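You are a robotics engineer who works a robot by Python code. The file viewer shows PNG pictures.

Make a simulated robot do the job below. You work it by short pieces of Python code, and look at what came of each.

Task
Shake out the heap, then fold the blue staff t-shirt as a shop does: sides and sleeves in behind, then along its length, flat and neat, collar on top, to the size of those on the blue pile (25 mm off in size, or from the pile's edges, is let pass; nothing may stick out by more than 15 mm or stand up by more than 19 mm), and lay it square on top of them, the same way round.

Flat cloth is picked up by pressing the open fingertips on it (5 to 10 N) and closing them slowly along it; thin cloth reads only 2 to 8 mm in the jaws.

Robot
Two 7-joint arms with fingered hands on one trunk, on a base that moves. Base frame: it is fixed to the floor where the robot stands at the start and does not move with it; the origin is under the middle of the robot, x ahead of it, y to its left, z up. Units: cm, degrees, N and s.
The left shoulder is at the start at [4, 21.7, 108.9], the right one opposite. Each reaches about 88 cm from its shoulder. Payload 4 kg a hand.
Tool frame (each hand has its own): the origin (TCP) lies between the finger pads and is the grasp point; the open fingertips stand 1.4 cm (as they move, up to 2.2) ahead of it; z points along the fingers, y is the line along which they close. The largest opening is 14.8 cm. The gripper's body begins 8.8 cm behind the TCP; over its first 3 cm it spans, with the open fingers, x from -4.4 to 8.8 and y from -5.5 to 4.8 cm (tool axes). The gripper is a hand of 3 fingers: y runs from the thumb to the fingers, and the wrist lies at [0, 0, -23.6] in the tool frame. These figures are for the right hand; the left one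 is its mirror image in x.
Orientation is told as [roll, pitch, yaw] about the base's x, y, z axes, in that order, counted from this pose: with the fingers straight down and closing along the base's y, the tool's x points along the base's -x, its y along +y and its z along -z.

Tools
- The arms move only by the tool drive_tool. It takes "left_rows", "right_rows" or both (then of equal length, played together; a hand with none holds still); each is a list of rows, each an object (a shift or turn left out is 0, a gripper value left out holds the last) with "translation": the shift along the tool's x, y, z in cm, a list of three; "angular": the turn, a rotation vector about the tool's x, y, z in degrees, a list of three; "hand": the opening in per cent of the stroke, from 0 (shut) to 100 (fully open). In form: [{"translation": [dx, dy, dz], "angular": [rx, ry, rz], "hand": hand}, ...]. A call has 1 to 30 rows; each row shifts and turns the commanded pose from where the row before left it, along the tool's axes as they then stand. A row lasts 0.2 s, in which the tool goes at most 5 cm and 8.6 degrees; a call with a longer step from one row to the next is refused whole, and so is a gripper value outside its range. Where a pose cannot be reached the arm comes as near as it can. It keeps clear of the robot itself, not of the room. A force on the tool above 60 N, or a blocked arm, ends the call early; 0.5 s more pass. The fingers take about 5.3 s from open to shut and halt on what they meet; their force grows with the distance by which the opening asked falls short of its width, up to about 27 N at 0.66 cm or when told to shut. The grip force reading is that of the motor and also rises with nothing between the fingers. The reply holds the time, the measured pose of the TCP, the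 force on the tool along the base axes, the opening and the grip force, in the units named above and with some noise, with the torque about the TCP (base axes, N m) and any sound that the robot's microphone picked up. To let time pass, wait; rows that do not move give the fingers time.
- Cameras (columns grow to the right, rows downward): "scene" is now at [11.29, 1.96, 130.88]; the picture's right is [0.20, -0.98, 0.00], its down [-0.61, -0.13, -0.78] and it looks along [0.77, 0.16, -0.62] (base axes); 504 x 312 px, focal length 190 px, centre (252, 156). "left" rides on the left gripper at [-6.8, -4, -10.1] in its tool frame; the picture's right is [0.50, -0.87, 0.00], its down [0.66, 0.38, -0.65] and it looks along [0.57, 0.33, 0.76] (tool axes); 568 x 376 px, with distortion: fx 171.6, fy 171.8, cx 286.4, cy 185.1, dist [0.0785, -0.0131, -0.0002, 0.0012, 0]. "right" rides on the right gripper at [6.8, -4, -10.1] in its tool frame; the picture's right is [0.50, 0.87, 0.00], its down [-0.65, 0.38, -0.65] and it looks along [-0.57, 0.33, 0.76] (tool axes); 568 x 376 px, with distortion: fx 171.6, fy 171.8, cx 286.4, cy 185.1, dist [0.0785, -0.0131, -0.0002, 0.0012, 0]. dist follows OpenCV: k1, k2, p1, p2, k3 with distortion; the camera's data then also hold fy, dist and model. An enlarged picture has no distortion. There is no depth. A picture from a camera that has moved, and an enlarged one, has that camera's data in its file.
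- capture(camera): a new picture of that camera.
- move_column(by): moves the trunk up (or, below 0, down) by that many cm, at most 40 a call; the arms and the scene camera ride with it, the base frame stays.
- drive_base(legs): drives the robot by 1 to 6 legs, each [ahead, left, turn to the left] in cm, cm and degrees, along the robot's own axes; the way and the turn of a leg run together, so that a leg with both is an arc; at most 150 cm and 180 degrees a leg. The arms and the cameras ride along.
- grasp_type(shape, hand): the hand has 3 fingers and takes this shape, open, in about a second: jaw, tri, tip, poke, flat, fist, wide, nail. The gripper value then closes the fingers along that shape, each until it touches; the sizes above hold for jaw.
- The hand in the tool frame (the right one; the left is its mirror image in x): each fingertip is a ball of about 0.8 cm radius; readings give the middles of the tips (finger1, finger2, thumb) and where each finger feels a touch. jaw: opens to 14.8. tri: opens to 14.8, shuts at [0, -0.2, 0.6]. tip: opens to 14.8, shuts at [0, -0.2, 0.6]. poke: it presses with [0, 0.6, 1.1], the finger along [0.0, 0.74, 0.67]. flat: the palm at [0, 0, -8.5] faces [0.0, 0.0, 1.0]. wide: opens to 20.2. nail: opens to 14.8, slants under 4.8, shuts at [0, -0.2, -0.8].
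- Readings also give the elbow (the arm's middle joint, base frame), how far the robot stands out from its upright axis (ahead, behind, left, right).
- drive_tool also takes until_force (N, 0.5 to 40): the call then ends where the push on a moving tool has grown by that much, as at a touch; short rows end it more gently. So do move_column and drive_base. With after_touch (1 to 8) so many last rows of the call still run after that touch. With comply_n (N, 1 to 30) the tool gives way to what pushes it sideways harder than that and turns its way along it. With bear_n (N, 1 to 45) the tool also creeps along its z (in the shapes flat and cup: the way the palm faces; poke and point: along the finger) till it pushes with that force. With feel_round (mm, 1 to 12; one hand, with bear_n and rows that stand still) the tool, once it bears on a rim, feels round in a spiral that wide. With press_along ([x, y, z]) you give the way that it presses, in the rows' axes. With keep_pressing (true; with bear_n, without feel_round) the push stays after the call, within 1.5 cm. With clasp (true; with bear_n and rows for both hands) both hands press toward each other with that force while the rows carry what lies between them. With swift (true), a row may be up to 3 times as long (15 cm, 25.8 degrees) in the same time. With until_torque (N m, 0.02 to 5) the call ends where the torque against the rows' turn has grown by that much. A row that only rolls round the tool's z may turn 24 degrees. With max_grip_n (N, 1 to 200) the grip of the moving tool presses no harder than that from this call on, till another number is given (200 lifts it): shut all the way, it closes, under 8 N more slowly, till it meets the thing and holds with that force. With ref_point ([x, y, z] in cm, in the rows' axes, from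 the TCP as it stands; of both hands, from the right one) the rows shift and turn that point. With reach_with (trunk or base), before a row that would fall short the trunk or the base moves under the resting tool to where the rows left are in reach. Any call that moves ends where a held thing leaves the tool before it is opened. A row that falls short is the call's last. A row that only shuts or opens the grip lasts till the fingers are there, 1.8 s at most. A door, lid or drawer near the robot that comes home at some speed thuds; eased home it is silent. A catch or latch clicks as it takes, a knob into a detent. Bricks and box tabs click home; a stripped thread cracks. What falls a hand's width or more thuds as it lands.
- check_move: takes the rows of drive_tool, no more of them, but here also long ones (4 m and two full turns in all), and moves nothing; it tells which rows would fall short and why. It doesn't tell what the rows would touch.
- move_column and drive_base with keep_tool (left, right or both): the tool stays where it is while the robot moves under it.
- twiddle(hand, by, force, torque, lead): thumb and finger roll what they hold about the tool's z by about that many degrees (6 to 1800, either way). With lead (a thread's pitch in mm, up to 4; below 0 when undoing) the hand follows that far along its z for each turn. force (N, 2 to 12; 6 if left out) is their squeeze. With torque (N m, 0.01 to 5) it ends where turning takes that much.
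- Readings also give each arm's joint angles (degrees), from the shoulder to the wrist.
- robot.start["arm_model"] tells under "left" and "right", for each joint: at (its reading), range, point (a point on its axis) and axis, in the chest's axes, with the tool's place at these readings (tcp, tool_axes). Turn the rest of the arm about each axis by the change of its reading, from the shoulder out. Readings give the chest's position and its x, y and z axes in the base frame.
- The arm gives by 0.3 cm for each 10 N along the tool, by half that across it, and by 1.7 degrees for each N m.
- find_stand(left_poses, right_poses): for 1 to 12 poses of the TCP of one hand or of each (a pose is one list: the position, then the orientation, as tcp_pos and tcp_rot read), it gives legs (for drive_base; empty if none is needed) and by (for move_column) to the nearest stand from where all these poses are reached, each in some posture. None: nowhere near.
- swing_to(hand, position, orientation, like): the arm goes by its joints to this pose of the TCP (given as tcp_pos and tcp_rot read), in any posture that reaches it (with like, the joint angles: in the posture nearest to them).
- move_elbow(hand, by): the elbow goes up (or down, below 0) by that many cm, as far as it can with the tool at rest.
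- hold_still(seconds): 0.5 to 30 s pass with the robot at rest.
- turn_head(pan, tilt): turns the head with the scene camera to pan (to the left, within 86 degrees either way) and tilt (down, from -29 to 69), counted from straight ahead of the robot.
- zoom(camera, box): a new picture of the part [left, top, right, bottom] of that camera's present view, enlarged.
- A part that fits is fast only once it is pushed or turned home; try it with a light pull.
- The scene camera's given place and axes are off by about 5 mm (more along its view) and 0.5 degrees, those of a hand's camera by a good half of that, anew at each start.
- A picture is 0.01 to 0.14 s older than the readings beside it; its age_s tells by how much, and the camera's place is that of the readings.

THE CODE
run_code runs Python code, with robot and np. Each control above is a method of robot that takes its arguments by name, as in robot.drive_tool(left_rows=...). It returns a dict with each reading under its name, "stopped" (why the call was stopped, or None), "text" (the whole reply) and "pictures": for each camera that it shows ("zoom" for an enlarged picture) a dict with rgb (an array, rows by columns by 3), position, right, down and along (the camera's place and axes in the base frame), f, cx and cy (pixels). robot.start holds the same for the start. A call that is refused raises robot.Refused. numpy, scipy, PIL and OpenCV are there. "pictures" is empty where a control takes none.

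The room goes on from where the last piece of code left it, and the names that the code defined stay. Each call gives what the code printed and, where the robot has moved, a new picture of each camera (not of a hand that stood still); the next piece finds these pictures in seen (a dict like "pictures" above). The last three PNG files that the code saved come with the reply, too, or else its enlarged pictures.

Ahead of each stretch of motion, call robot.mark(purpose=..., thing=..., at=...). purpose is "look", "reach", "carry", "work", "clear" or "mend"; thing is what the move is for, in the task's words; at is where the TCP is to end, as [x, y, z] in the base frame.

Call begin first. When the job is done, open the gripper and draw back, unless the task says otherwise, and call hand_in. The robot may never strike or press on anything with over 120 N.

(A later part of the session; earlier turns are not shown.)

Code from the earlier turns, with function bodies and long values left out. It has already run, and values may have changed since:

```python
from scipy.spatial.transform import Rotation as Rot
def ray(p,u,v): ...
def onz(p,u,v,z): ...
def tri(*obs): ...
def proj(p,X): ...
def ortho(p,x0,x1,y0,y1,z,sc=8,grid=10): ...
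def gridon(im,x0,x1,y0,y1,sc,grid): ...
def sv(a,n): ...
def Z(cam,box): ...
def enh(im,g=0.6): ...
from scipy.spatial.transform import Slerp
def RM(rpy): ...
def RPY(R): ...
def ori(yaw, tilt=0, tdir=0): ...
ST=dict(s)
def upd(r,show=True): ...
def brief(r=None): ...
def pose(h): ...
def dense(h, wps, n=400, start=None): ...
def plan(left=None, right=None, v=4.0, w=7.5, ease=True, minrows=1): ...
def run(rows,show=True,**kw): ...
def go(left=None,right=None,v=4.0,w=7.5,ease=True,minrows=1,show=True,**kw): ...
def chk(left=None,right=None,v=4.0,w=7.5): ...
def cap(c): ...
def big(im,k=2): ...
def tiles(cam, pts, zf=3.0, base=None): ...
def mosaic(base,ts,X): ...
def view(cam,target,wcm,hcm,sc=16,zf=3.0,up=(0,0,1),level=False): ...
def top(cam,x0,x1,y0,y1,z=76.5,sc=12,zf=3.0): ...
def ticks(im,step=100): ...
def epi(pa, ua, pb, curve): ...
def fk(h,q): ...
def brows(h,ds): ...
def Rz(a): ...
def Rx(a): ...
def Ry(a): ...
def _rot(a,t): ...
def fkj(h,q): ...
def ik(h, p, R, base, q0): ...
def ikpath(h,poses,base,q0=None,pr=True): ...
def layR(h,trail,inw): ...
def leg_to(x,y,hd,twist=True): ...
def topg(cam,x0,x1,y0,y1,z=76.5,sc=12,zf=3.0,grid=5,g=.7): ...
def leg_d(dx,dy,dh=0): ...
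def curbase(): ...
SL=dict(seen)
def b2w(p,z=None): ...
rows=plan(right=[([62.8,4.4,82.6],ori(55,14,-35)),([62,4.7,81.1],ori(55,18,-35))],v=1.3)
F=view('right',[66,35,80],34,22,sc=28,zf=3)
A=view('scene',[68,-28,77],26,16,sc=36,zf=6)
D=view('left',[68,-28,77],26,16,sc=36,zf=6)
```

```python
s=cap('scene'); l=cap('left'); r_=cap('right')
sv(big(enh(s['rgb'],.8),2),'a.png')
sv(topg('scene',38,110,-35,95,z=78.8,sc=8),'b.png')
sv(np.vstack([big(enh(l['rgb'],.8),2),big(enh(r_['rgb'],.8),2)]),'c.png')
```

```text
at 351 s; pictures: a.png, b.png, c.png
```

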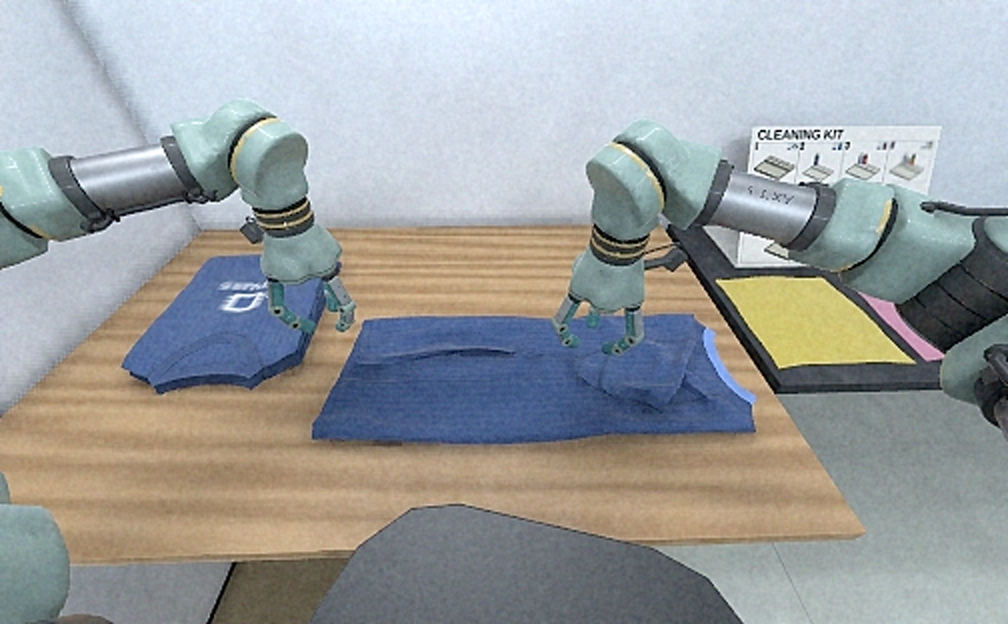

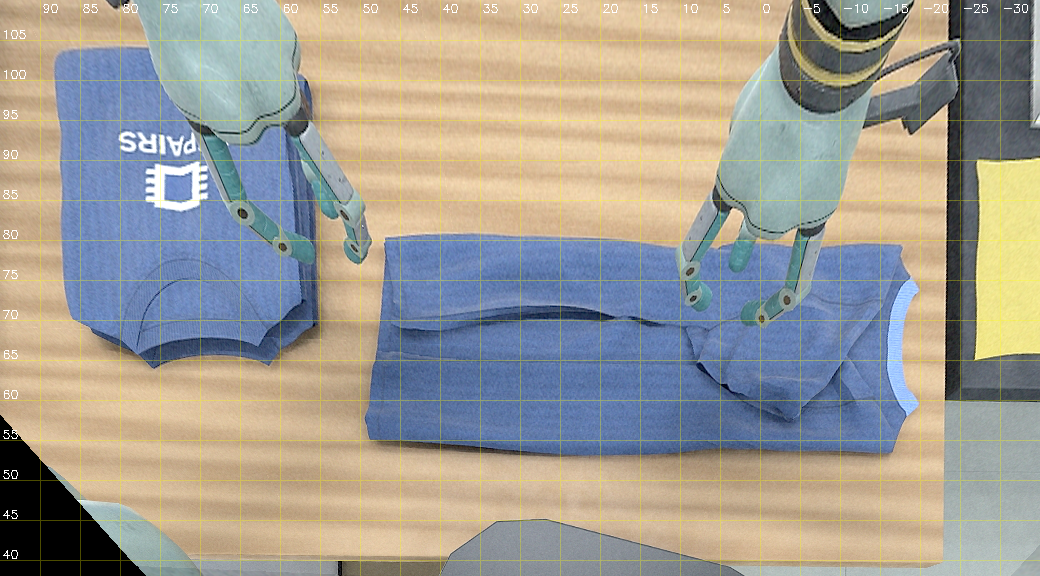

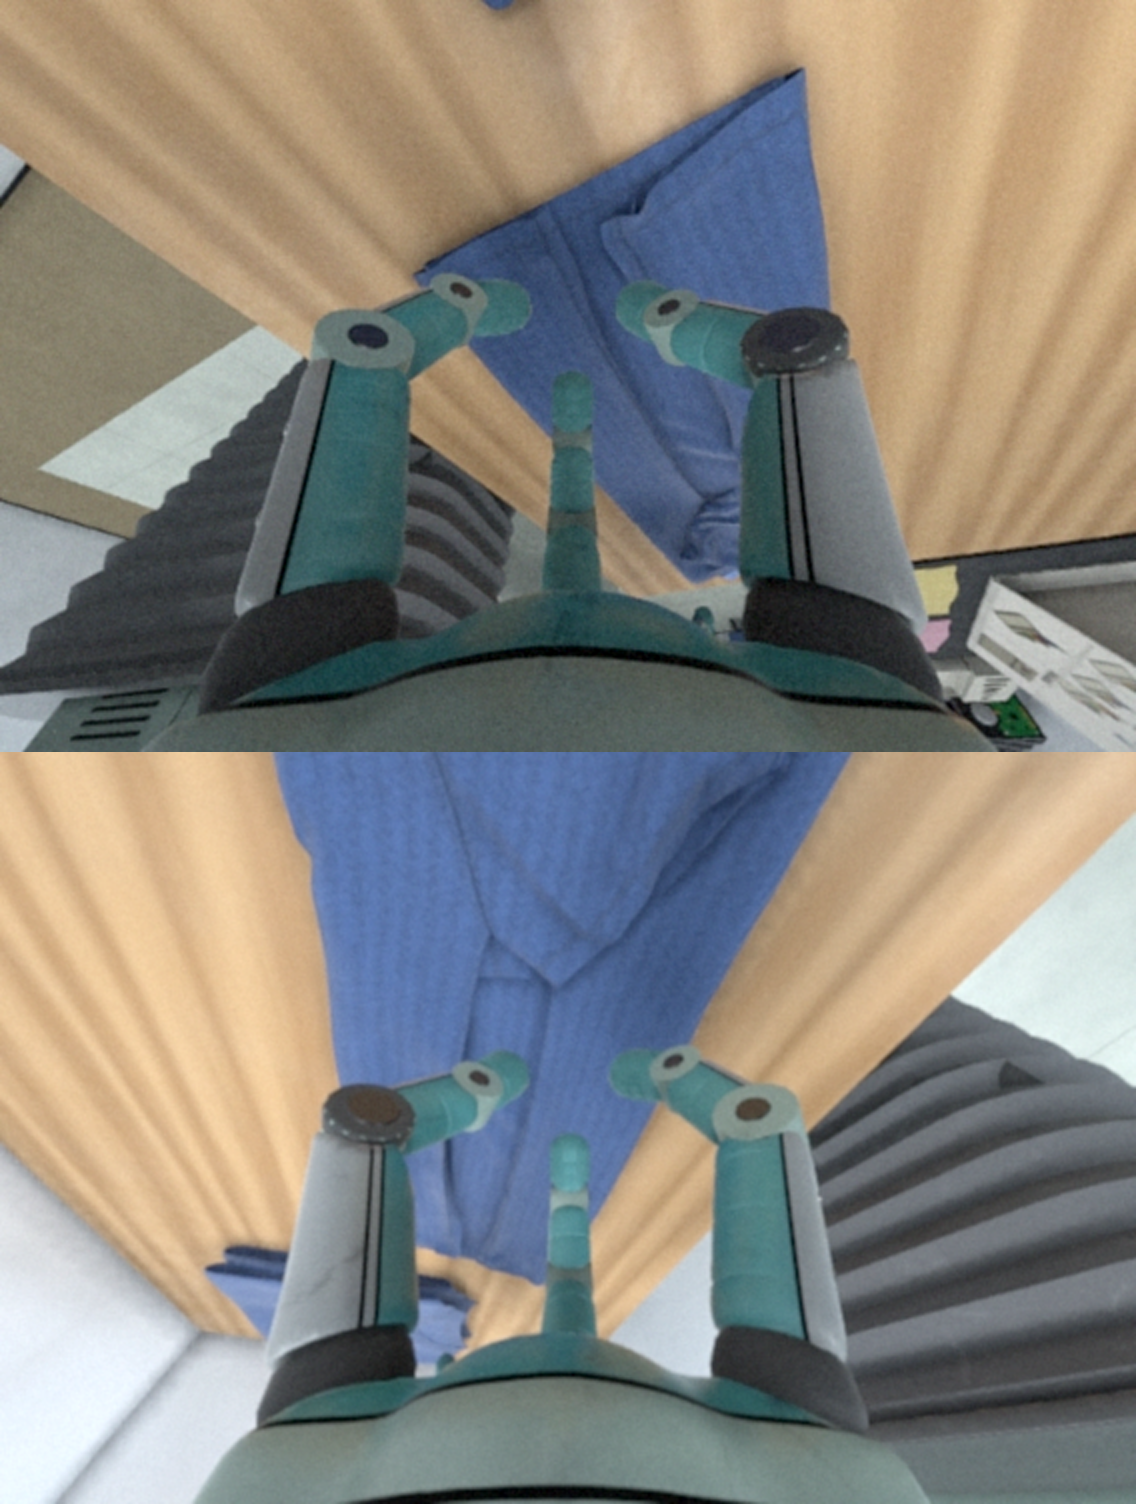

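```python
sv(topg('left',50,86,34,56,z=78.6,sc=30,zf=3,grid=2),'a.png')
sv(topg('scene',50,86,34,56,z=78.6,sc=30,zf=6,grid=2),'b.png')
V=view('left',(68,47,78.5),34,20,sc=32,zf=3,up=(0,-1,0.2))
sv(enh(V['rgb'],.6),'c.png')
print({k:v for k,v in ST.items() if 'tip' in k or 'touch' in k})
```

```text
{'left_fingertips': [[-2.33, 1.37, 0.61], [2.24, 1.38, 0.61], [0.0, -2.65, 0.54]], 'right_fingertips': [[2.41, 1.3, 0.54], [-2.34, 1.28, 0.57], [0.0, -2.59, 0.59]], 'left_touch': [None, [0.28, 0.85, 1.11], None], 'right_touch': [[0.61, 0.61, 1.74], None, None]}
at 351 s; pictures: a.png, b.png, c.png
```

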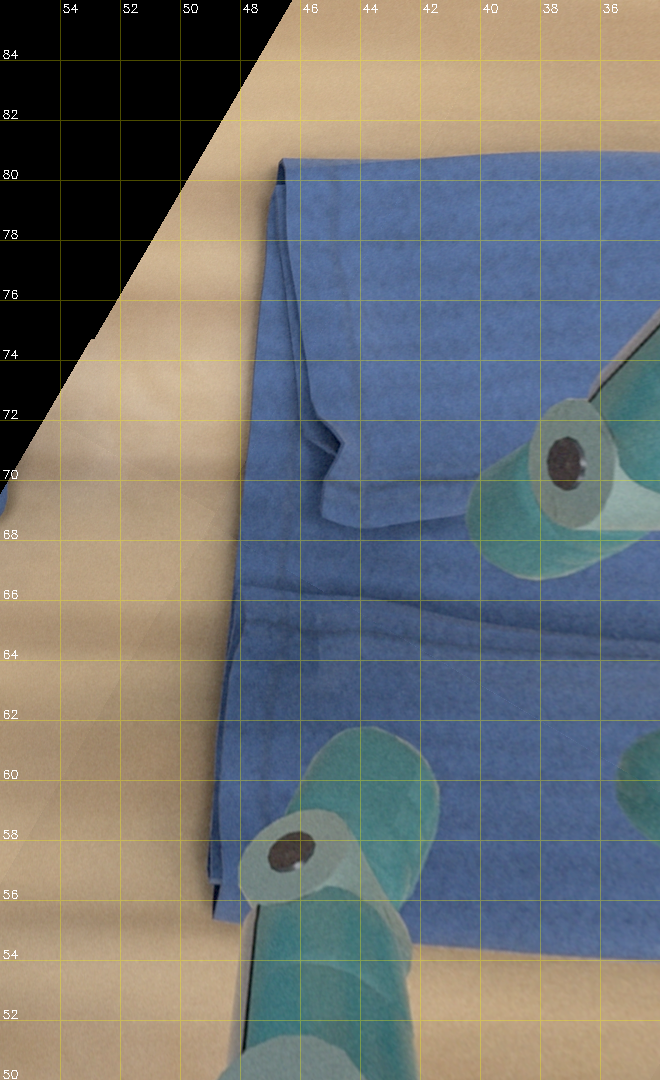

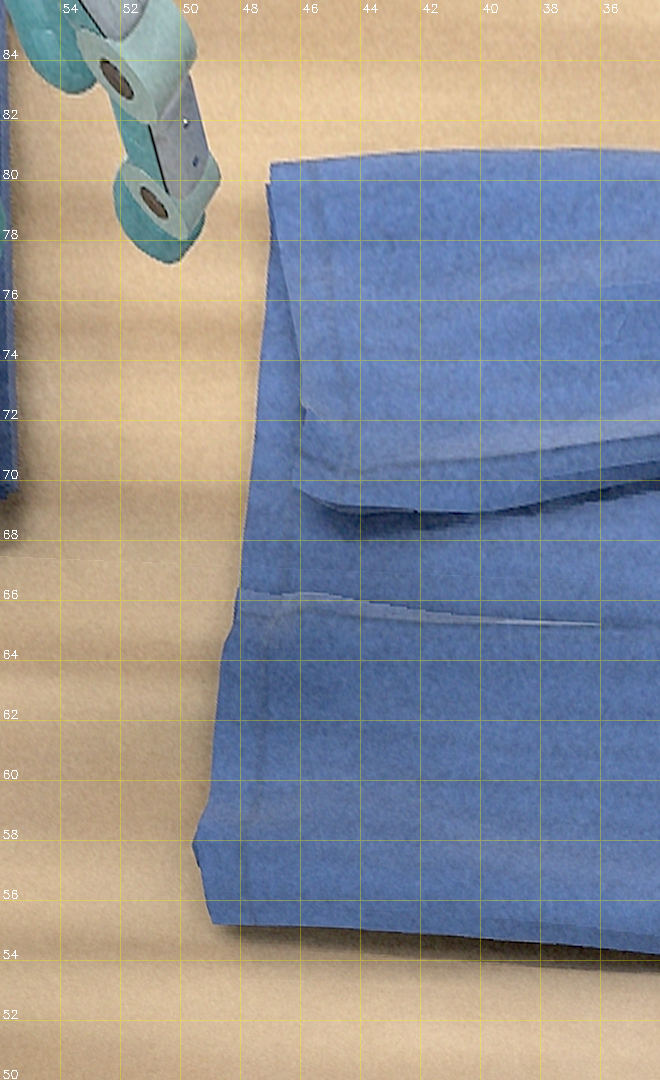

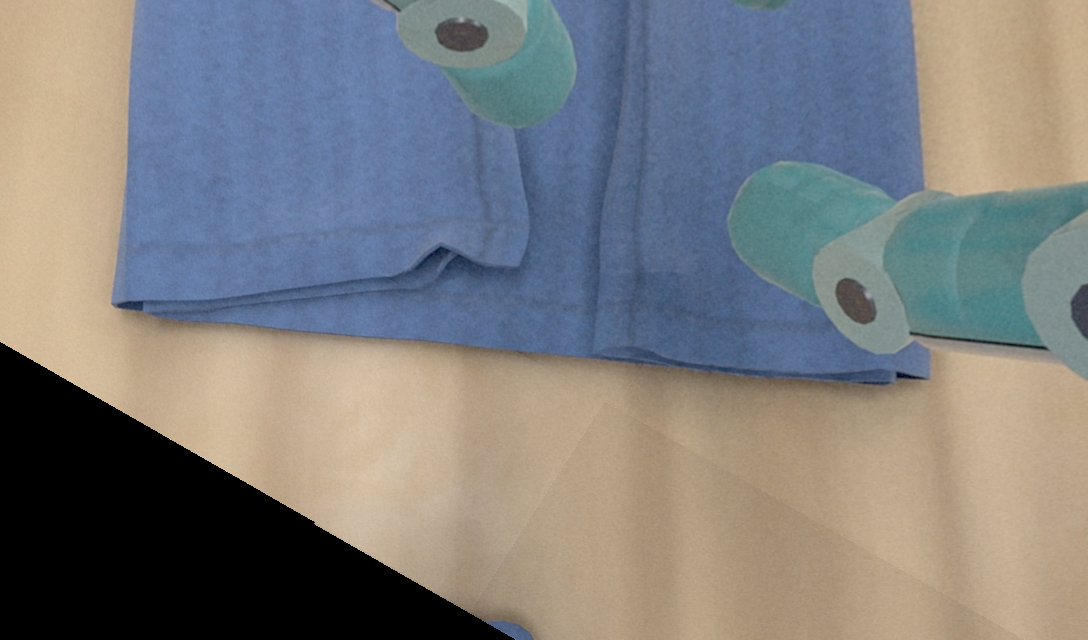

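```python
def tips_tool(p):
    r=0.8+7.4*p/100
    return np.array([[0.866*r,0.5*r,0.6],[-0.866*r,0.5*r,0.6],[0,-r,0.6]])
def tcp_thumb(th,R,p): return np.array(th,float)-R@tips_tool(p)[2]
Rp=ori(-20,20,10)
P0=32
for nm,fa in(('R',(60.0,47.8,80.0)),('L',(74.8,46.2,80.0))):
    t=np.array(fa)-Rp@tips_tool(P0)[0]
    print(nm,'tcp',t.round(2),'tips',(t+tips_tool(P0)@Rp.T).round(2).tolist())
tR=np.array((60.0,47.8,80.0))-Rp@tips_tool(P0)[0]; tL=np.array((74.8,46.2,80.0))-Rp@tips_tool(P0)[0]
up=np.array([0,0,1.0])
wl=[((76,44.5,89),ori(25,10,10),P0),(tL+5*up,Rp,P0),(tL+1.0*up,Rp,P0)]
wr=[((61,30,89),ori(20,10,10),P0),(tR+5*up,Rp,P0),(tR+1.0*up,Rp,P0)]
r=chk(left=wl,right=wr)
b=(14.44,22.96,-14.2,108.3)
ikpath('left',[(w[0],w[1]) for w in wl]+[((76,33,96),ori(-20,10,10))],b)
ikpath('right',[(w[0],w[1]) for w in wr]+[((61,34,96),ori(-20,10,10))],b);
```

```text
R tcp [61.74 45.32 81.11] tips [[60.0, 47.8, 80.0], [64.87, 45.87, 81.63], [60.95, 42.4, 80.0]]
L tcp [76.54 43.72 81.11] tips [[74.8, 46.2, 80.0], [79.67, 44.27, 81.63], [75.75, 40.8, 80.0]]
18 rows: right hand would fall short: row 13, 14, 15, 16 (row 13: joint 2 at its end (1 is at the shoulder); short by 1.5 cm and 3.0 degrees; no clear posture reaches the last pose from here; it does with the base 0.0 cm ahead and 10.0 to the left; it does with the tool turned by [26.0, 12.0, 10.0] degrees about the base axes; with reach_with the robot looks for a place from which the rows are in reach)
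left fingertips at the last pose, as now bent (base frame): [[79.2, 44.2, 82.4], [75.1, 45.8, 81.1], [75.9, 41.2, 81.1]]
right fingertips at the last pose, as now bent (base frame): [[60.4, 47.4, 81.2], [64.5, 45.7, 82.5], [61.3, 42.9, 81.1]]
l [76.  44.5 89. ] err 0.0 reach 48.5 clear 19.6 [ 106   54 -109   94 -118   96  -40]
l [76.5 43.7 86.1] err 0.0 reach 45.0 clear 19.8 [ 106   55 -114  104 -128   85  -69]
l [76.5 43.7 82.1] err 0.0 reach 45.2 clear 19.8 [ 100   55 -113  103 -131   82  -66]
l [76 33 96] err 0.0 reach 50.7 clear 16.0 [ 113   38 -108   88 -113  101  -79]
r [61 30 89] err 0.0 reach 52.5 clear 6.6 [  89  -12  -82   83 -140  116  111]
r [61.7 45.3 86.1] err 15.5 reach 57.6 clear 5.5 [  91  -20  -91   65 -139  100  165]
r [61.7 45.3 82.1] err 15.9 reach 57.7 clear 5.4 [  84  -20  -93   65 -144   99  165]
r [61 34 96] err 0.0 reach 55.7 clear 5.2 [ 102  -19  -84   72 -125  112  151]
at 351 s; pictures: scene
```

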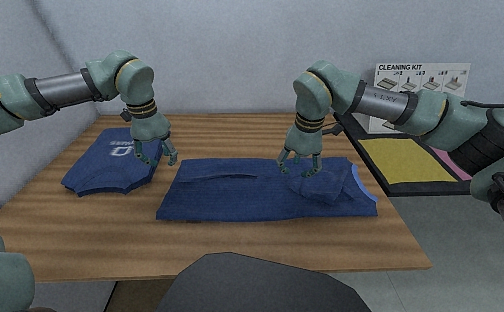

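```python
print({h:[j['range'] for j in robot.start['arm_model'][h]['joints']] if 'joints' in robot.start['arm_model'][h] else robot.start['arm_model'][h] for h in('right',)})
def seq(h,b,wps,n=4,q0=None,start=None):
    out=[]; 
    p0,R0=start
    for p,R in wps:
        for s in np.linspace(0,1,n+1)[1:]:
            out.append((p0+(np.array(p)-p0)*s,Slerp([0,1],Rot.from_matrix(np.array([R0,R])))(s).as_matrix()))
        p0,R0=np.array(p,float),R
    q=np.array(ST[h+'_joint angles'] if q0 is None else q0,float); res=[]
    for i,(p,R) in enumerate(out):
        q,e,d,cl=ik(h,p,R,b,q)
        if (i+1)%n==0: res.append((np.round(p).astype(int).tolist(),round(e,1),round(d),round(cl),np.round(q).astype(int).tolist()))
    return q,res
def ride(h,b0,b1,pR=None):
    p,R=pose(h) if pR is None else pR
    d=b1[2]-b0[2]; M=Rz(d)
    return M@(p-np.array([b0[0],b0[1],0]))+np.array([b1[0],b1[1],b1[3]-b0[3]]),M@R
b0=(14.44,22.96,-14.2,108.3)
for b in [(14.4,38,-14.2,108.3),(15.8,38,-5,108.3),(14.4,43,-14.2,108.3)]:
    print('base',b)
    for h,t in(('left',tL),('right',tR)):
        q,res=seq(h,b,[(t+5*up,Rp),(t,Rp),(t+np.array([0,-12,17]),ori(-20,10,10))],start=ride(h,b0,b))
        for x in res: print(' ',h[0],x)
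        b1=(b[0],b[1]-38,b[2],b[3])
        q,res=seq(h,b1,[((t[0],-12,83),ori(-20,0,10)),((t[0]+2*(1 if h=='left' else -1),-16,81),Rp)],q0=q,start=(t+np.array([0,-50,17]),ori(-20,10,10)))
        for x in res: print('   ',h[0],x)
```

```text
{'right': {'at': [115.31, 22.11, -74.36, 105.73, -109.7, 134.64, 131.13], 'range': [[-66.0, 170.0], [-23.0, 147.0], [-147.0, 147.0], [2.0, 144.0], [-164.0, 164.0], [-164.0, 164.0], [-172.0, 172.0]], 'point': [[3.52, -14.76, 0.08], [3.52, -21.78, 0.07], [12.67, -25.91, 4.45], [34.67, -32.86, 15.86], [37.05, -24.69, 19.81], [36.61, -6.54, 25.05], [36.65, -6.54, 19.55]], 'axis': [[0.0, -1.0, -0.0011], [0.4315, 0.001, -0.9021], [0.8358, -0.3769, 0.3993], [-0.507, -0.2506, 0.8247], [-0.0237, 0.9605, 0.2773], [-0.5662, 0.6523, -0.5039], [0.0075, 0.0008, -1.0]], 'slides': [False, False, False, False, False, False, False], 'tcp': [36.78, -6.52, 1.48], 'tool_axes': [[-1.0, -0.0007, -0.0075], [-0.0007, 1.0, 0.0008], [0.0075, 0.0008, -1.0]]}}
base (14.4, 38, -14.2, 108.3)
  l ([77, 44, 86], np.float64(0.0), 48, 15, [104, 33, -113, 97, -125, 86, -55])
  l ([77, 44, 81], np.float64(0.0), 48, 15, [98, 33, -113, 96, -130, 83, -52])
  l ([77, 32, 98], np.float64(0.0), 57, 10, [112, 13, -108, 66, -107, 103, -78])
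    l ([77, -12, 83], np.float64(0.0), 62, 9, [94, 2, -106, 45, -105, 98, -84])
    l ([79, -16, 81], np.float64(0.0), 60, 8, [93, -3, -111, 54, -120, 86, -61])
  r ([62, 45, 86], np.float64(0.0), 50, 7, [86, -10, -86, 92, -149, 110, 161])
  r ([62, 45, 81], np.float64(0.0), 50, 6, [82, -10, -91, 91, -150, 104, 165])
  r ([62, 33, 98], np.float64(0.0), 50, 9, [103, 5, -84, 92, -122, 113, 146])
    r ([62, -12, 83], np.float64(0.0), 50, 11, [91, 12, -95, 91, -121, 103, 142])
    r ([60, -16, 81], np.float64(0.0), 39, 12, [83, 27, -92, 117, -145, 96, 159])
base (15.8, 38, -5, 108.3)
  l ([77, 44, 86], np.float64(0.0), 50, 13, [103, 21, -112, 91, -122, 84, -58])
  l ([77, 44, 81], np.float64(0.0), 50, 13, [98, 21, -113, 90, -126, 81, -54])
  l ([77, 32, 98], np.float64(0.0), 59, 8, [111, 0, -107, 57, -104, 102, -83])
    l ([77, -12, 83], np.float64(0.0), 64, 6, [91, -16, -107, 25, -105, 101, -97])
    l ([79, -16, 81], np.float64(0.0), 62, 6, [91, -17, -109, 40, -119, 86, -69])
  r ([62, 45, 86], np.float64(0.0), 46, 8, [85, -1, -85, 102, -153, 116, 167])
  r ([62, 45, 81], np.float64(0.1), 46, 7, [80, 0, -89, 102, -156, 112, 169])
  r ([62, 33, 98], np.float64(0.0), 45, 12, [101, 16, -80, 104, -127, 120, 152])
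    r ([62, -12, 83], np.float64(0.0), 45, 13, [88, 25, -90, 104, -127, 108, 149])
    r ([60, -16, 81], np.float64(0.0), 35, 9, [79, 38, -88, 128, -151, 104, 162])
base (14.4, 43, -14.2, 108.3)
  l ([77, 44, 86], np.float64(0.0), 50, 14, [104, 26, -113, 92, -123, 87, -53])
  l ([77, 44, 81], np.float64(0.0), 50, 14, [98, 25, -113, 91, -128, 83, -50])
  l ([77, 32, 98], np.float64(0.0), 60, 9, [111, 4, -108, 56, -106, 104, -80])
    l ([77, -12, 83], np.float64(0.0), 65, 6, [90, -15, -107, 15, -106, 104, -100])
    l ([79, -16, 81], np.float64(0.0), 63, 6, [90, -15, -109, 32, -119, 87, -71])
  r ([62, 45, 86], np.float64(0.0), 47, 8, [85, -3, -85, 99, -149, 111, 159])
  r ([62, 45, 81], np.float64(0.0), 47, 7, [81, -2, -90, 98, -151, 105, 164])
  r ([62, 33, 98], np.float64(0.0), 48, 11, [103, 12, -84, 96, -122, 113, 143])
    r ([62, -12, 83], np.float64(0.0), 49, 13, [91, 19, -95, 93, -121, 103, 138])
    r ([60, -16, 81], np.float64(0.0), 39, 14, [83, 34, -92, 118, -143, 93, 154])
at 351 s; pictures: none, as the robot has not moved
```

```python
Rp=ori(-16,20,14)
tR=np.array((59.8,47.8,80.0))-Rp@tips_tool(P0)[0]; tL=np.array((74.6,46.2,80.0))-Rp@tips_tool(P0)[0]
robot.mark(purpose='reach',thing='hem of the blue staff t-shirt',at=tR.round(1).tolist())
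upd(robot.drive_base(legs=[leg_d(0,15,0)],keep_tool='left'))
wl=[((75,44.5,89),ori(25,10,14),P0),(tL+5*up,Rp,P0),(tL+1.5*up,Rp,P0)]
wr=[((61,37,89),ori(20,10,14),P0),(tR+5*up,Rp,P0),(tR+1.5*up,Rp,P0)]
r=chk(left=wl,right=wr)
if 'fall short' not in r['text']:
    go(left=wl,right=wr)
```

```text
t 354.4 stopped: None base [14.41, 37.41, -14.4] chest z 108.27
  left [66.93, 45.8, 92.01] [0.2, -0.3, 89.8] F [0.3, 0.1, 0.1] gap 3.65 gf 0.0 q [104, 42, -96, 103, -116, 111, 39]
  right [61.96, 22.8, 91.94] [-5.0, -1.3, 75.4] F [-0.2, 0.4, -0.2] gap 3.8 gf 0.0 q [96, 18, -85, 97, -126, 114, 42]
17 rows: every row is in reach
left fingertips at the last pose, as now bent (base frame): [[79.1, 44.5, 82.9], [74.9, 45.8, 81.6], [76.0, 41.3, 81.6]]
right fingertips at the last pose, as now bent (base frame): [[60.2, 47.4, 81.7], [64.4, 46.1, 83.0], [61.3, 43.1, 81.6]]
t 358.4 stopped: None base [14.41, 37.4, -14.4] chest z 108.9
  left [76.51, 43.84, 82.63] [10.0, -17.2, -17.3] F [0.3, 0.0, 1.3] gap 4.72 gf 0.0 q [101, 33, -115, 97, -128, 84, -48]
  right [61.68, 45.51, 82.63] [10.5, -17.3, -17.9] F [-1.4, -1.2, -0.3] gap 4.82 gf 0.1 q [78, -10, -84, 92, -158, 112, 155]
at 358 s; pictures: scene, right, left
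```

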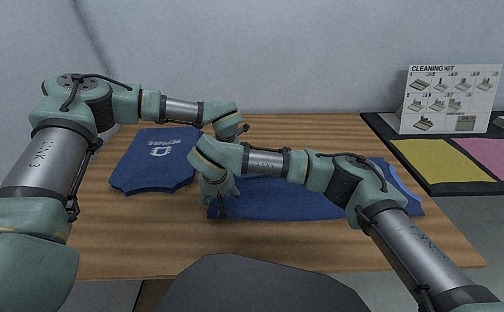

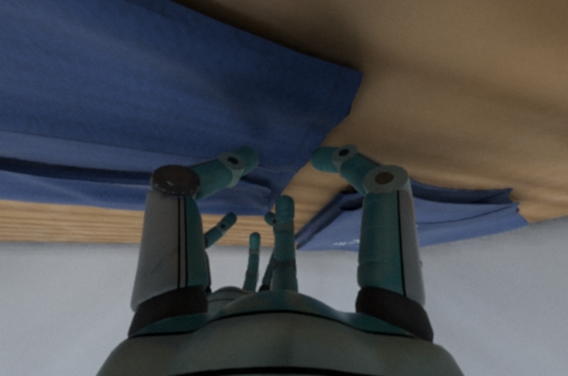

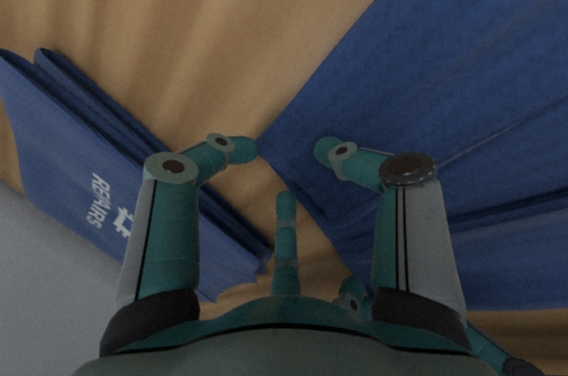

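```python
def wtips(h):
    p,R=pose(h); return p+np.array(ST[h+'_fingertips'])@R.T
for h in('left','right'): print(h,wtips(h).round(2).tolist())
import cv2
def marked(h,target,w=16,hh=12,sc=40,pts=()):
    V=view(h,target,w,hh,sc=sc,zf=3); im=np.ascontiguousarray(enh(V['rgb'],.55))
    for q in pts:
        u,v=np.ravel(proj(V,np.array(q,float)))[:2]; cv2.circle(im,(int(u),int(v)),4,(255,255,0),-1)
    return V,im
ims=[]
for h in('left','right'):
    T=wtips(h); pts=[(t[0],t[1],78.8) for t in T]
    V,im=marked(h,(T[:,0].mean(),T[:,1].mean(),79.5),pts=pts); ims.append(im)
sv(np.hstack(ims),'a.png')
```

```text
left [[79.61, 44.55, 83.18], [74.51, 46.24, 81.42], [75.89, 40.85, 81.52]]
right [[59.8, 47.82, 81.57], [64.86, 46.26, 83.17], [61.05, 42.52, 81.49]]
at 358 s; pictures: a.png
```

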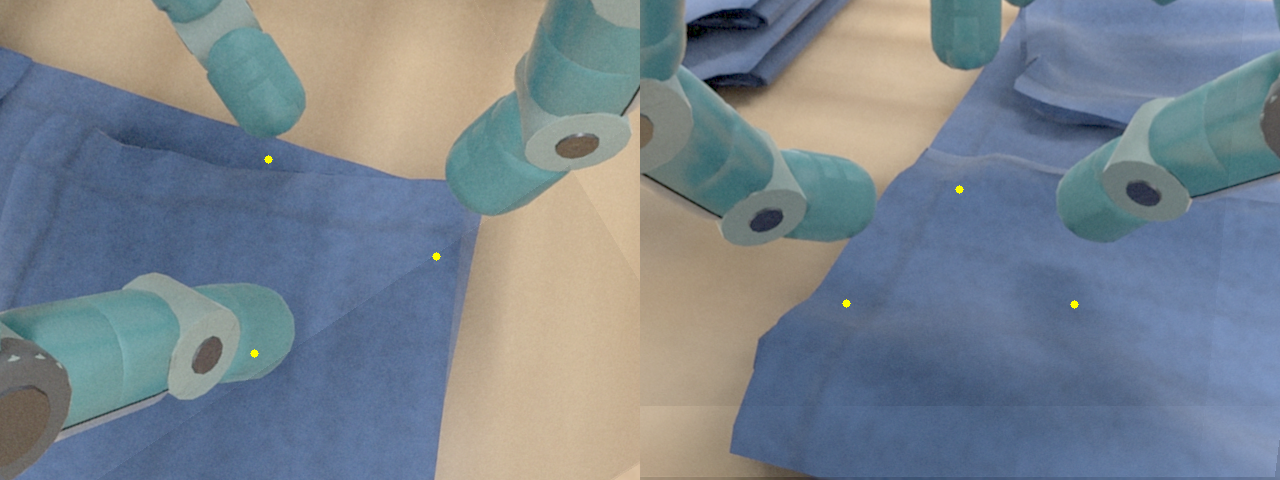

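```python
robot.mark(purpose='reach',thing='hem of the blue staff t-shirt',at=(tR-0.4*up).round(1).tolist())
go(left=[(tL+np.array([0.2,-0.6,0.0]),Rp,None)],right=[(tR,Rp,None)],v=0.8,show=False)
pa=(Rp.T@np.array([0,0,-1.0])).tolist()
r=robot.drive_tool(left_rows=[{}]*6,right_rows=[{}]*6,bear_n=6,press_along=pa); upd(r)
for h in('left','right'): print(h,wtips(h).round(2).tolist(),ST[h+'_touch'])
print(r['text'][:600])
```

```text
t 361.5 stopped: None base [14.41, 37.4, -14.4] chest z 108.91
  left [76.66, 43.26, 80.47] [10.5, -17.4, -18.0] F [0.1, -0.2, 3.1] gap 4.72 gf 0.1 q [99, 31, -115, 96, -130, 83, -47]
  right [61.76, 45.43, 80.32] [10.4, -17.3, -17.2] F [-1.1, -1.8, 7.5] gap 4.73 gf 0.0 q [75, -10, -86, 91, -159, 110, 155]
left [[79.77, 43.94, 81.04], [74.77, 45.54, 79.42], [75.99, 40.27, 79.36]] [None, [0.28, 0.85, 1.11], None]
right [[59.85, 47.77, 79.29], [64.93, 46.22, 80.86], [61.24, 42.55, 79.24]] [[0.61, 0.61, 1.74], None, None]
time: 361.5
left_tcp_pos: [76.66, 43.26, 80.47]
left_tcp_rot: [10.5, -17.4, -18.0]
left_force: [0.1, -0.2, 3.1]
left_mean force: [0.01, -0.17, 1.59]
left_wrist_torque: [0.09, 0.08, 0.07]
left_finger_gap: 4.72
left_finger_force: 0.1
left_shape: jaw
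left_fingertips: [[-2.79, 1.53, 0.56], [2.7, 1.51, 0.54], [0.06, -3.21, 0.57]]
left_joint angles: [98.8, 31.3, -115.4, 95.6, -129.8, 82.9, -46.6]
left_elbow: [59.1, 65.8, 112.7]
right_tcp_pos: [61.76, 45.43, 80.32]
right_tcp_rot: [10.4, -17.3, -17.2]
right_force: [-1.1, -1.8, 7.5]
right_mean force: [-1.21, -1.45, 3.53]
right_wrist_torque: [0.15, -0.1
at 361 s; pictures: scene, right, left
```

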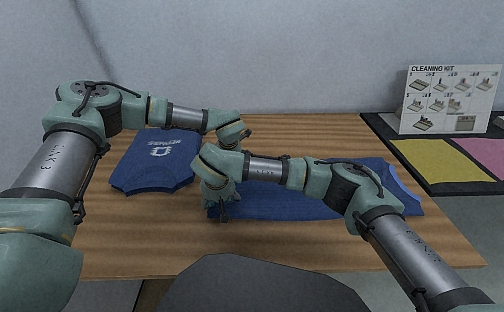

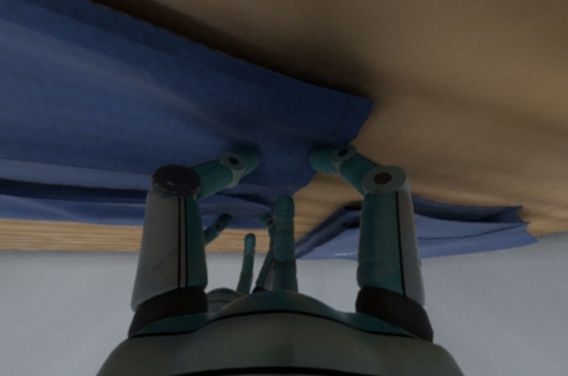

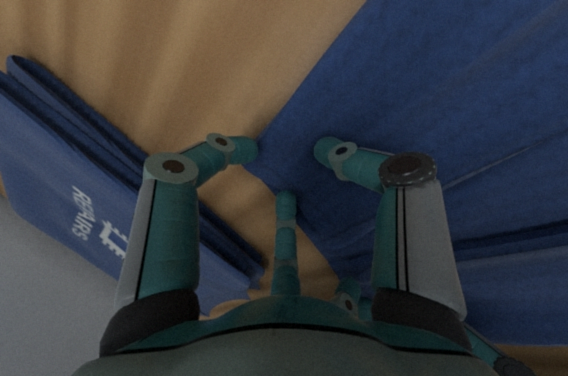

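```python
def closerows(p0,p1,n,fix=2,extra=(0,0,0)):
    ps=np.linspace(p0,p1,n+1); rows=[]
    for a,b in zip(ps[:-1],ps[1:]):
        d=-(tips_tool(b)[fix]-tips_tool(a)[fix])+np.array(extra)/n
        rows.append({'translation':d.tolist(),'hand':float(b)})
    return rows
robot.mark(purpose='work',thing='hem of the blue staff t-shirt',at=[61.2,44,80.1])
rl=[{'translation':(0.08*np.array(pa)).tolist()}]+closerows(32,14,6); rr=[{}]+closerows(32,14,6)
r=robot.drive_tool(left_rows=rl,right_rows=rr,bear_n=6,press_along=pa); upd(r)
ims=[]
for h in('left','right'):
    T=wtips(h); print(h,T.round(2).tolist())
    V,im=marked(h,(T[:,0].mean(),T[:,1].mean(),79.5)); ims.append(im)
sv(np.hstack(ims),'a.png')
```

```text
t 363.6 stopped: None base [14.41, 37.4, -14.4] chest z 108.92
  left [76.38, 42.06, 79.89] [10.5, -17.6, -18.0] F [0.9, 1.1, 6.6] gap 2.05 gf 0.1 q [98, 30, -115, 95, -130, 83, -45]
  right [61.51, 44.33, 79.59] [10.8, -17.7, -17.4] F [0.7, 0.8, 12.4] gap 2.03 gf 0.1 q [74, -8, -86, 94, -160, 109, 155]
left [[78.16, 42.46, 79.92], [75.55, 43.25, 79.22], [76.17, 40.64, 79.28]]
right [[60.96, 45.32, 79.2], [63.52, 44.8, 79.7], [61.33, 43.27, 79.23]]
at 366 s; pictures: scene, right, left, a.png
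```

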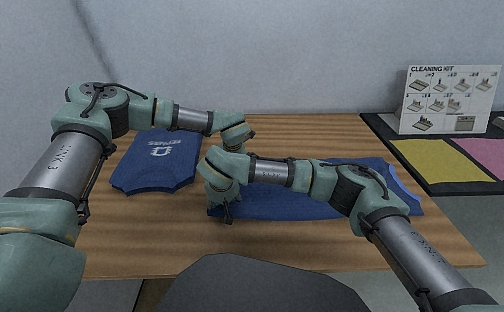

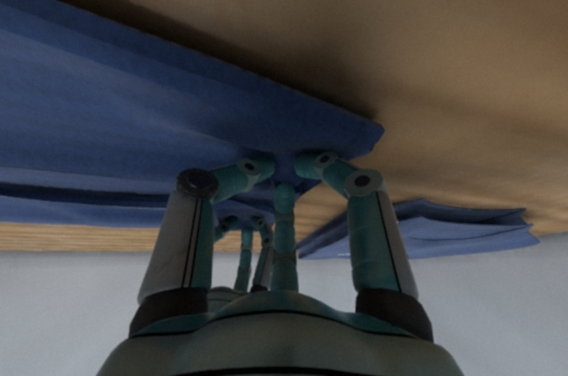

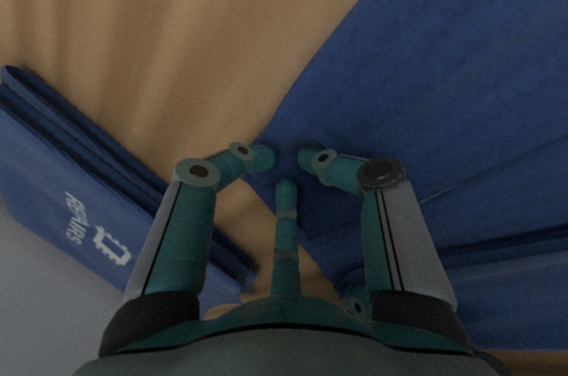

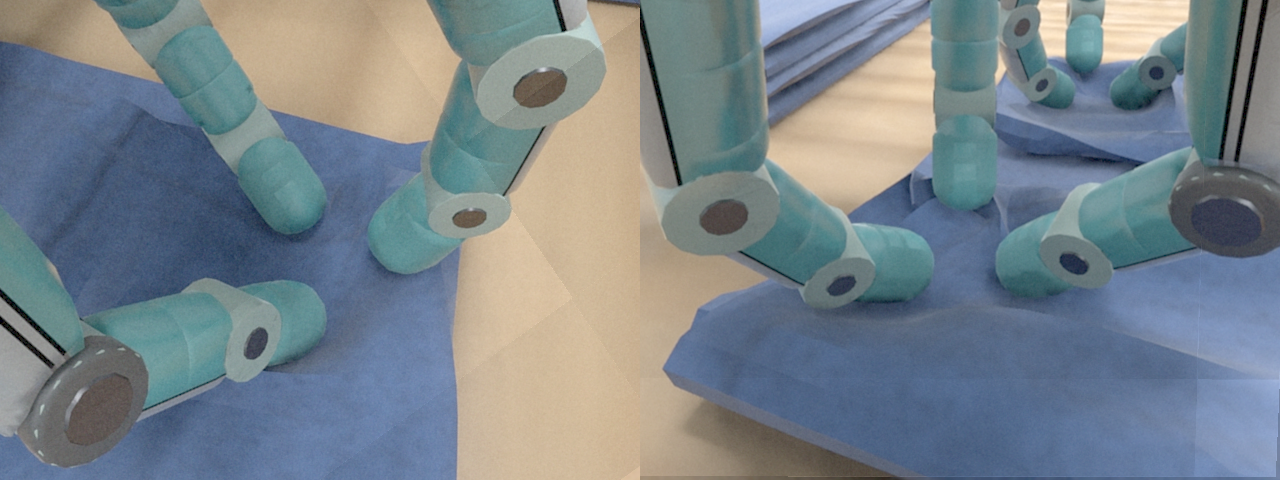

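```python
a=topg('left',50,86,34,56,z=78.6,sc=24,zf=3,grid=2); b=topg('right',50,86,34,56,z=78.6,sc=24,zf=3,grid=2)
sv(np.hstack([a,b]),'a.png')
ims=[]
for h in('left','right'):
    T=wtips(h)
    V,im=marked(h,(T[:,0].mean(),T[:,1].mean(),79.5),w=9,hh=9,sc=70); ims.append(im)
sv(np.hstack(ims),'b.png')
V=view('scene',(62,44,79),30,20,sc=30,zf=6); sv(enh(V['rgb'],.6),'c.png')
```

```text
at 366 s; pictures: a.png, b.png, c.png
```

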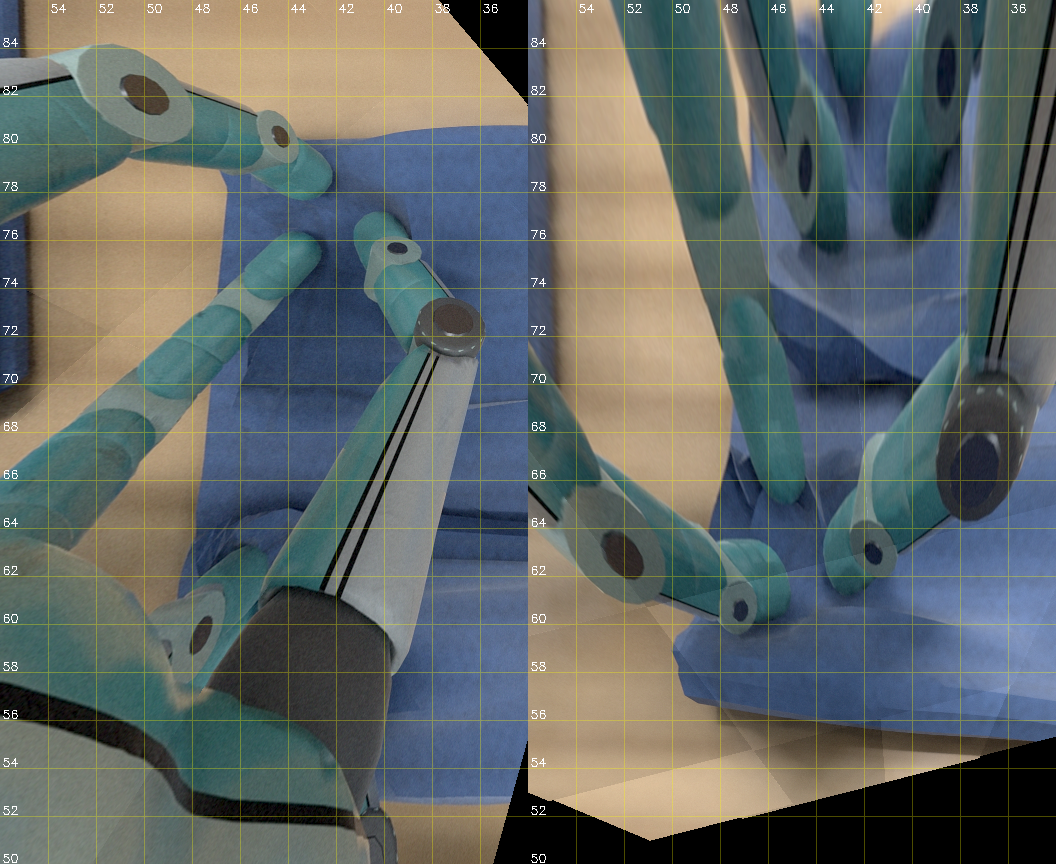

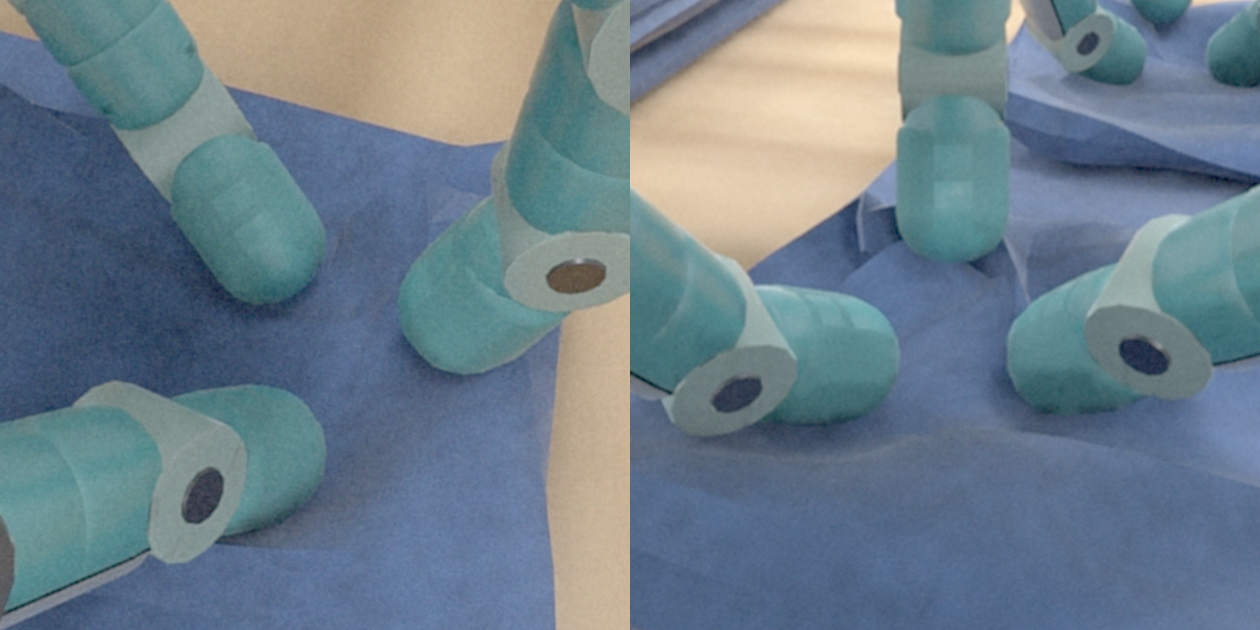

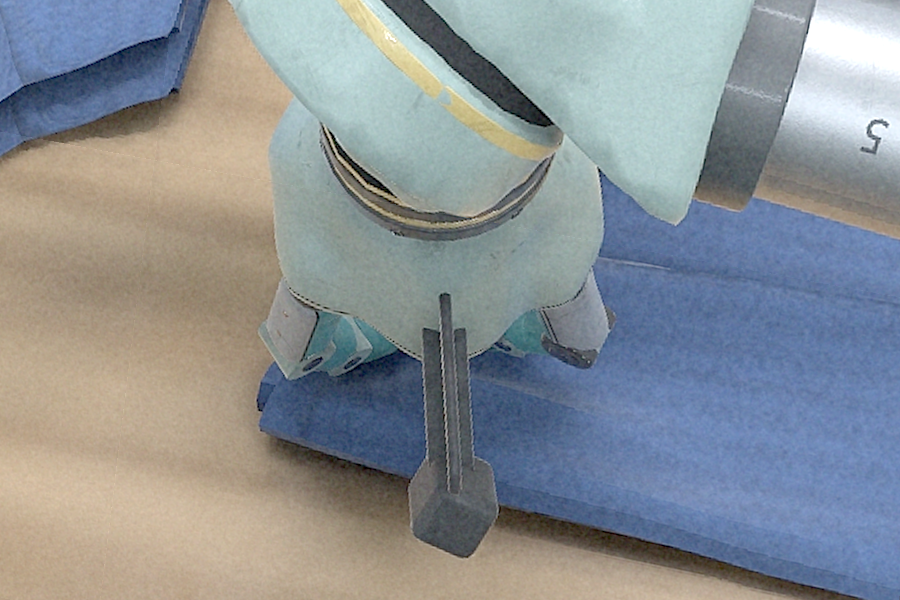

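```python
V1=view('right',(56,46,79.5),16,10,sc=50,zf=3); V2=view('scene',(56,46,79.5),16,10,sc=50,zf=6)
V3=view('right',(78,43,79.5),16,10,sc=50,zf=6)
sv(np.vstack([ticks(enh(V1['rgb'],.5)),ticks(enh(V2['rgb'],.5))]),'a.png'); sv(ticks(enh(V3['rgb'],.5)),'b.png')
print(V1['position'],V2['position'])
```

```text
[50.88 41.63 86.67] [ 25.19  36.87 130.45]
at 366 s; pictures: a.png, b.png
```

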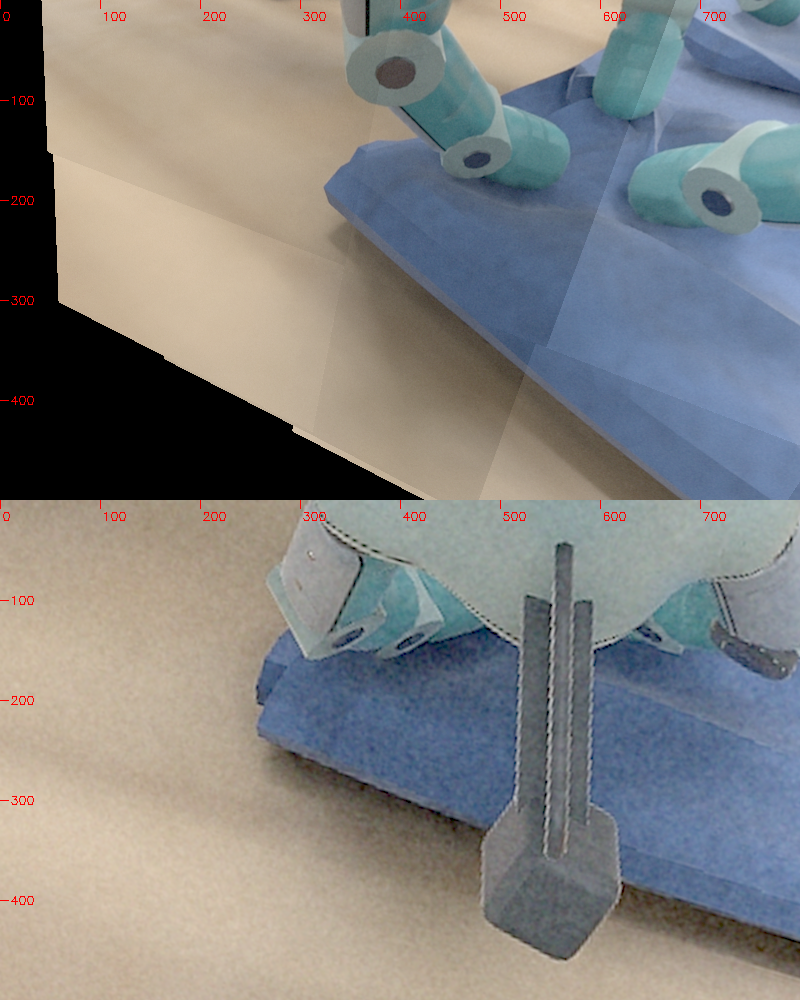

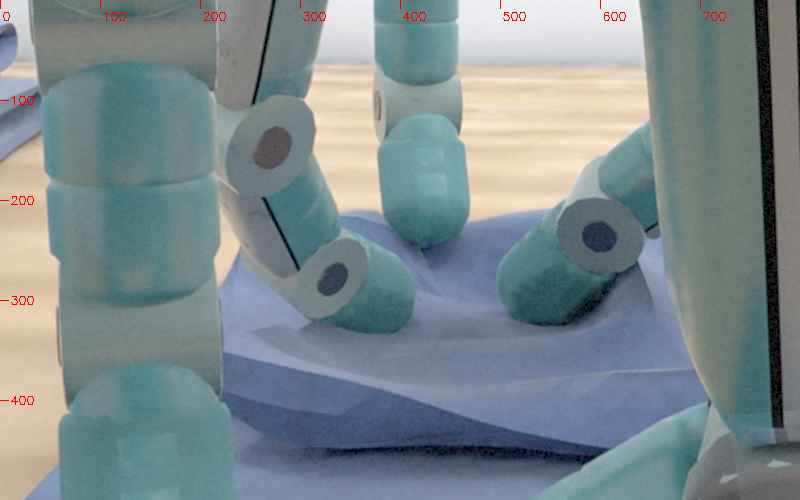

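```python
print(tri((V1,324,189),(V2,258,231)))
print(tri((V1,327,205),(V2,262,240)))
print(tri((V1,358,148),(V2,265,157)))
# far edge: seen from the right camera, against its line in the left camera
VL=view('left',(78,43,79.5),14,12,sc=50,zf=3); sv(ticks(enh(VL['rgb'],.5)),'a.png')
for uv in((350,211),(560,210),(240,255)):
    print([np.round(onz(V3,*uv,z),1).tolist() for z in(79,79.5,80,80.5)])
```

```text
(array([56.32, 48.96, 78.97]), [0.33, 0.33])
(array([56.39, 48.95, 78.46]), [0.29, 0.29])
(array([57.82, 49.25, 79.28]), [0.29, 0.29])
[[83.5, 44.5, 79.0], [81.4, 44.3, 79.5], [79.2, 44.1, 80.0], [77.1, 43.9, 80.5]]
[[83.8, 39.5, 79.0], [81.7, 39.6, 79.5], [79.5, 39.7, 80.0], [77.4, 39.9, 80.5]]
[[79.3, 46.4, 79.0], [77.5, 46.1, 79.5], [75.6, 45.8, 80.0], [73.7, 45.5, 80.5]]
at 366 s; pictures: a.png
```

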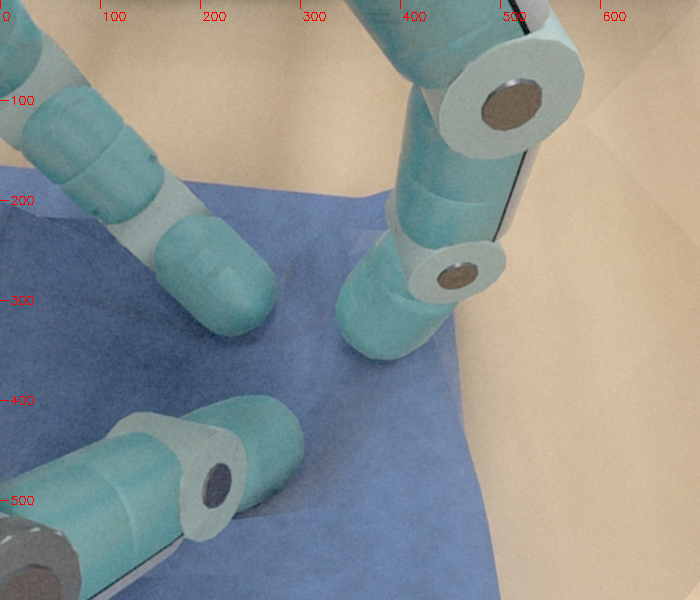

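```python
P1=36
RR_=ori(55,3,-35); RL_=ori(-55,3,215)
thR=np.array([59.6,46.3,81.6]); thL=np.array([76.6,44.2,81.6])
tR=tcp_thumb(thR,RR_,P1); tL=tcp_thumb(thL,RL_,P1)
robot.mark(purpose='mend',thing='hem corners of the blue staff t-shirt',at=tR.round(1).tolist())
pl,Rl=pose('left'); pr,Rr=pose('right')
wl=[(pl+2.0*up,None,None),((pl+tL)/2+2.2*up,ori(-35,8,14),P1),(tL,RL_,P1)]
wr=[(pr+2.3*up,None,None),((pr+tR)/2+2.4*up,ori(20,8,0),P1),(tR,RR_,P1)]
r=chk(left=wl,right=wr,v=2)
if 'fall short' not in r['text']:
    go(left=wl,right=wr,v=2)
    ims=[]
    for h in('left','right'):
        T=wtips(h); print(h,T.round(2).tolist()); pts=[(t[0],t[1],78.8 if i==2 else 77.9) for i,t in enumerate(T)]
        V,im=marked(h,(T[:,0].mean(),T[:,1].mean(),79),w=20,hh=16,sc=32,pts=pts); ims.append(im)
    sv(np.hstack(ims),'a.png')
    a=topg('left',66,88,34,54,z=78.6,sc=28,zf=3,grid=2); b=topg('right',48,70,34,54,z=78.6,sc=28,zf=3,grid=2)
    sv(np.hstack([a,b]),'b.png')
```

```text
13 rows: every row is in reach
left fingertips at the last pose, as now bent (base frame): [[81.1, 45.4, 81.1], [79.2, 48.0, 81.1], [77.9, 45.1, 81.2]]
right fingertips at the last pose, as now bent (base frame): [[55.1, 47.4, 80.9], [56.9, 50.0, 80.7], [58.2, 47.1, 81.0]]
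t 368.7 stopped: None base [14.41, 37.4, -14.4] chest z 108.85
  left [79.45, 46.16, 81.71] [-3.4, 0.3, -54.8] F [-0.3, -0.7, 0.5] gap 5.42 gf 0.1 q [98, 29, -114, 65, -98, 90, -126]
  right [56.71, 48.17, 81.43] [-2.7, 0.6, 54.7] F [0.2, -0.1, -0.5] gap 5.33 gf 0.1 q [88, -19, -95, 78, -127, 106, 85]
left [[82.51, 44.69, 81.05], [78.99, 49.65, 80.99], [76.54, 44.15, 81.35]]
right [[53.59, 46.73, 80.78], [57.06, 51.58, 80.75], [59.6, 46.11, 80.91]]
at 369 s; pictures: scene, right, left, a.png, b.png
```

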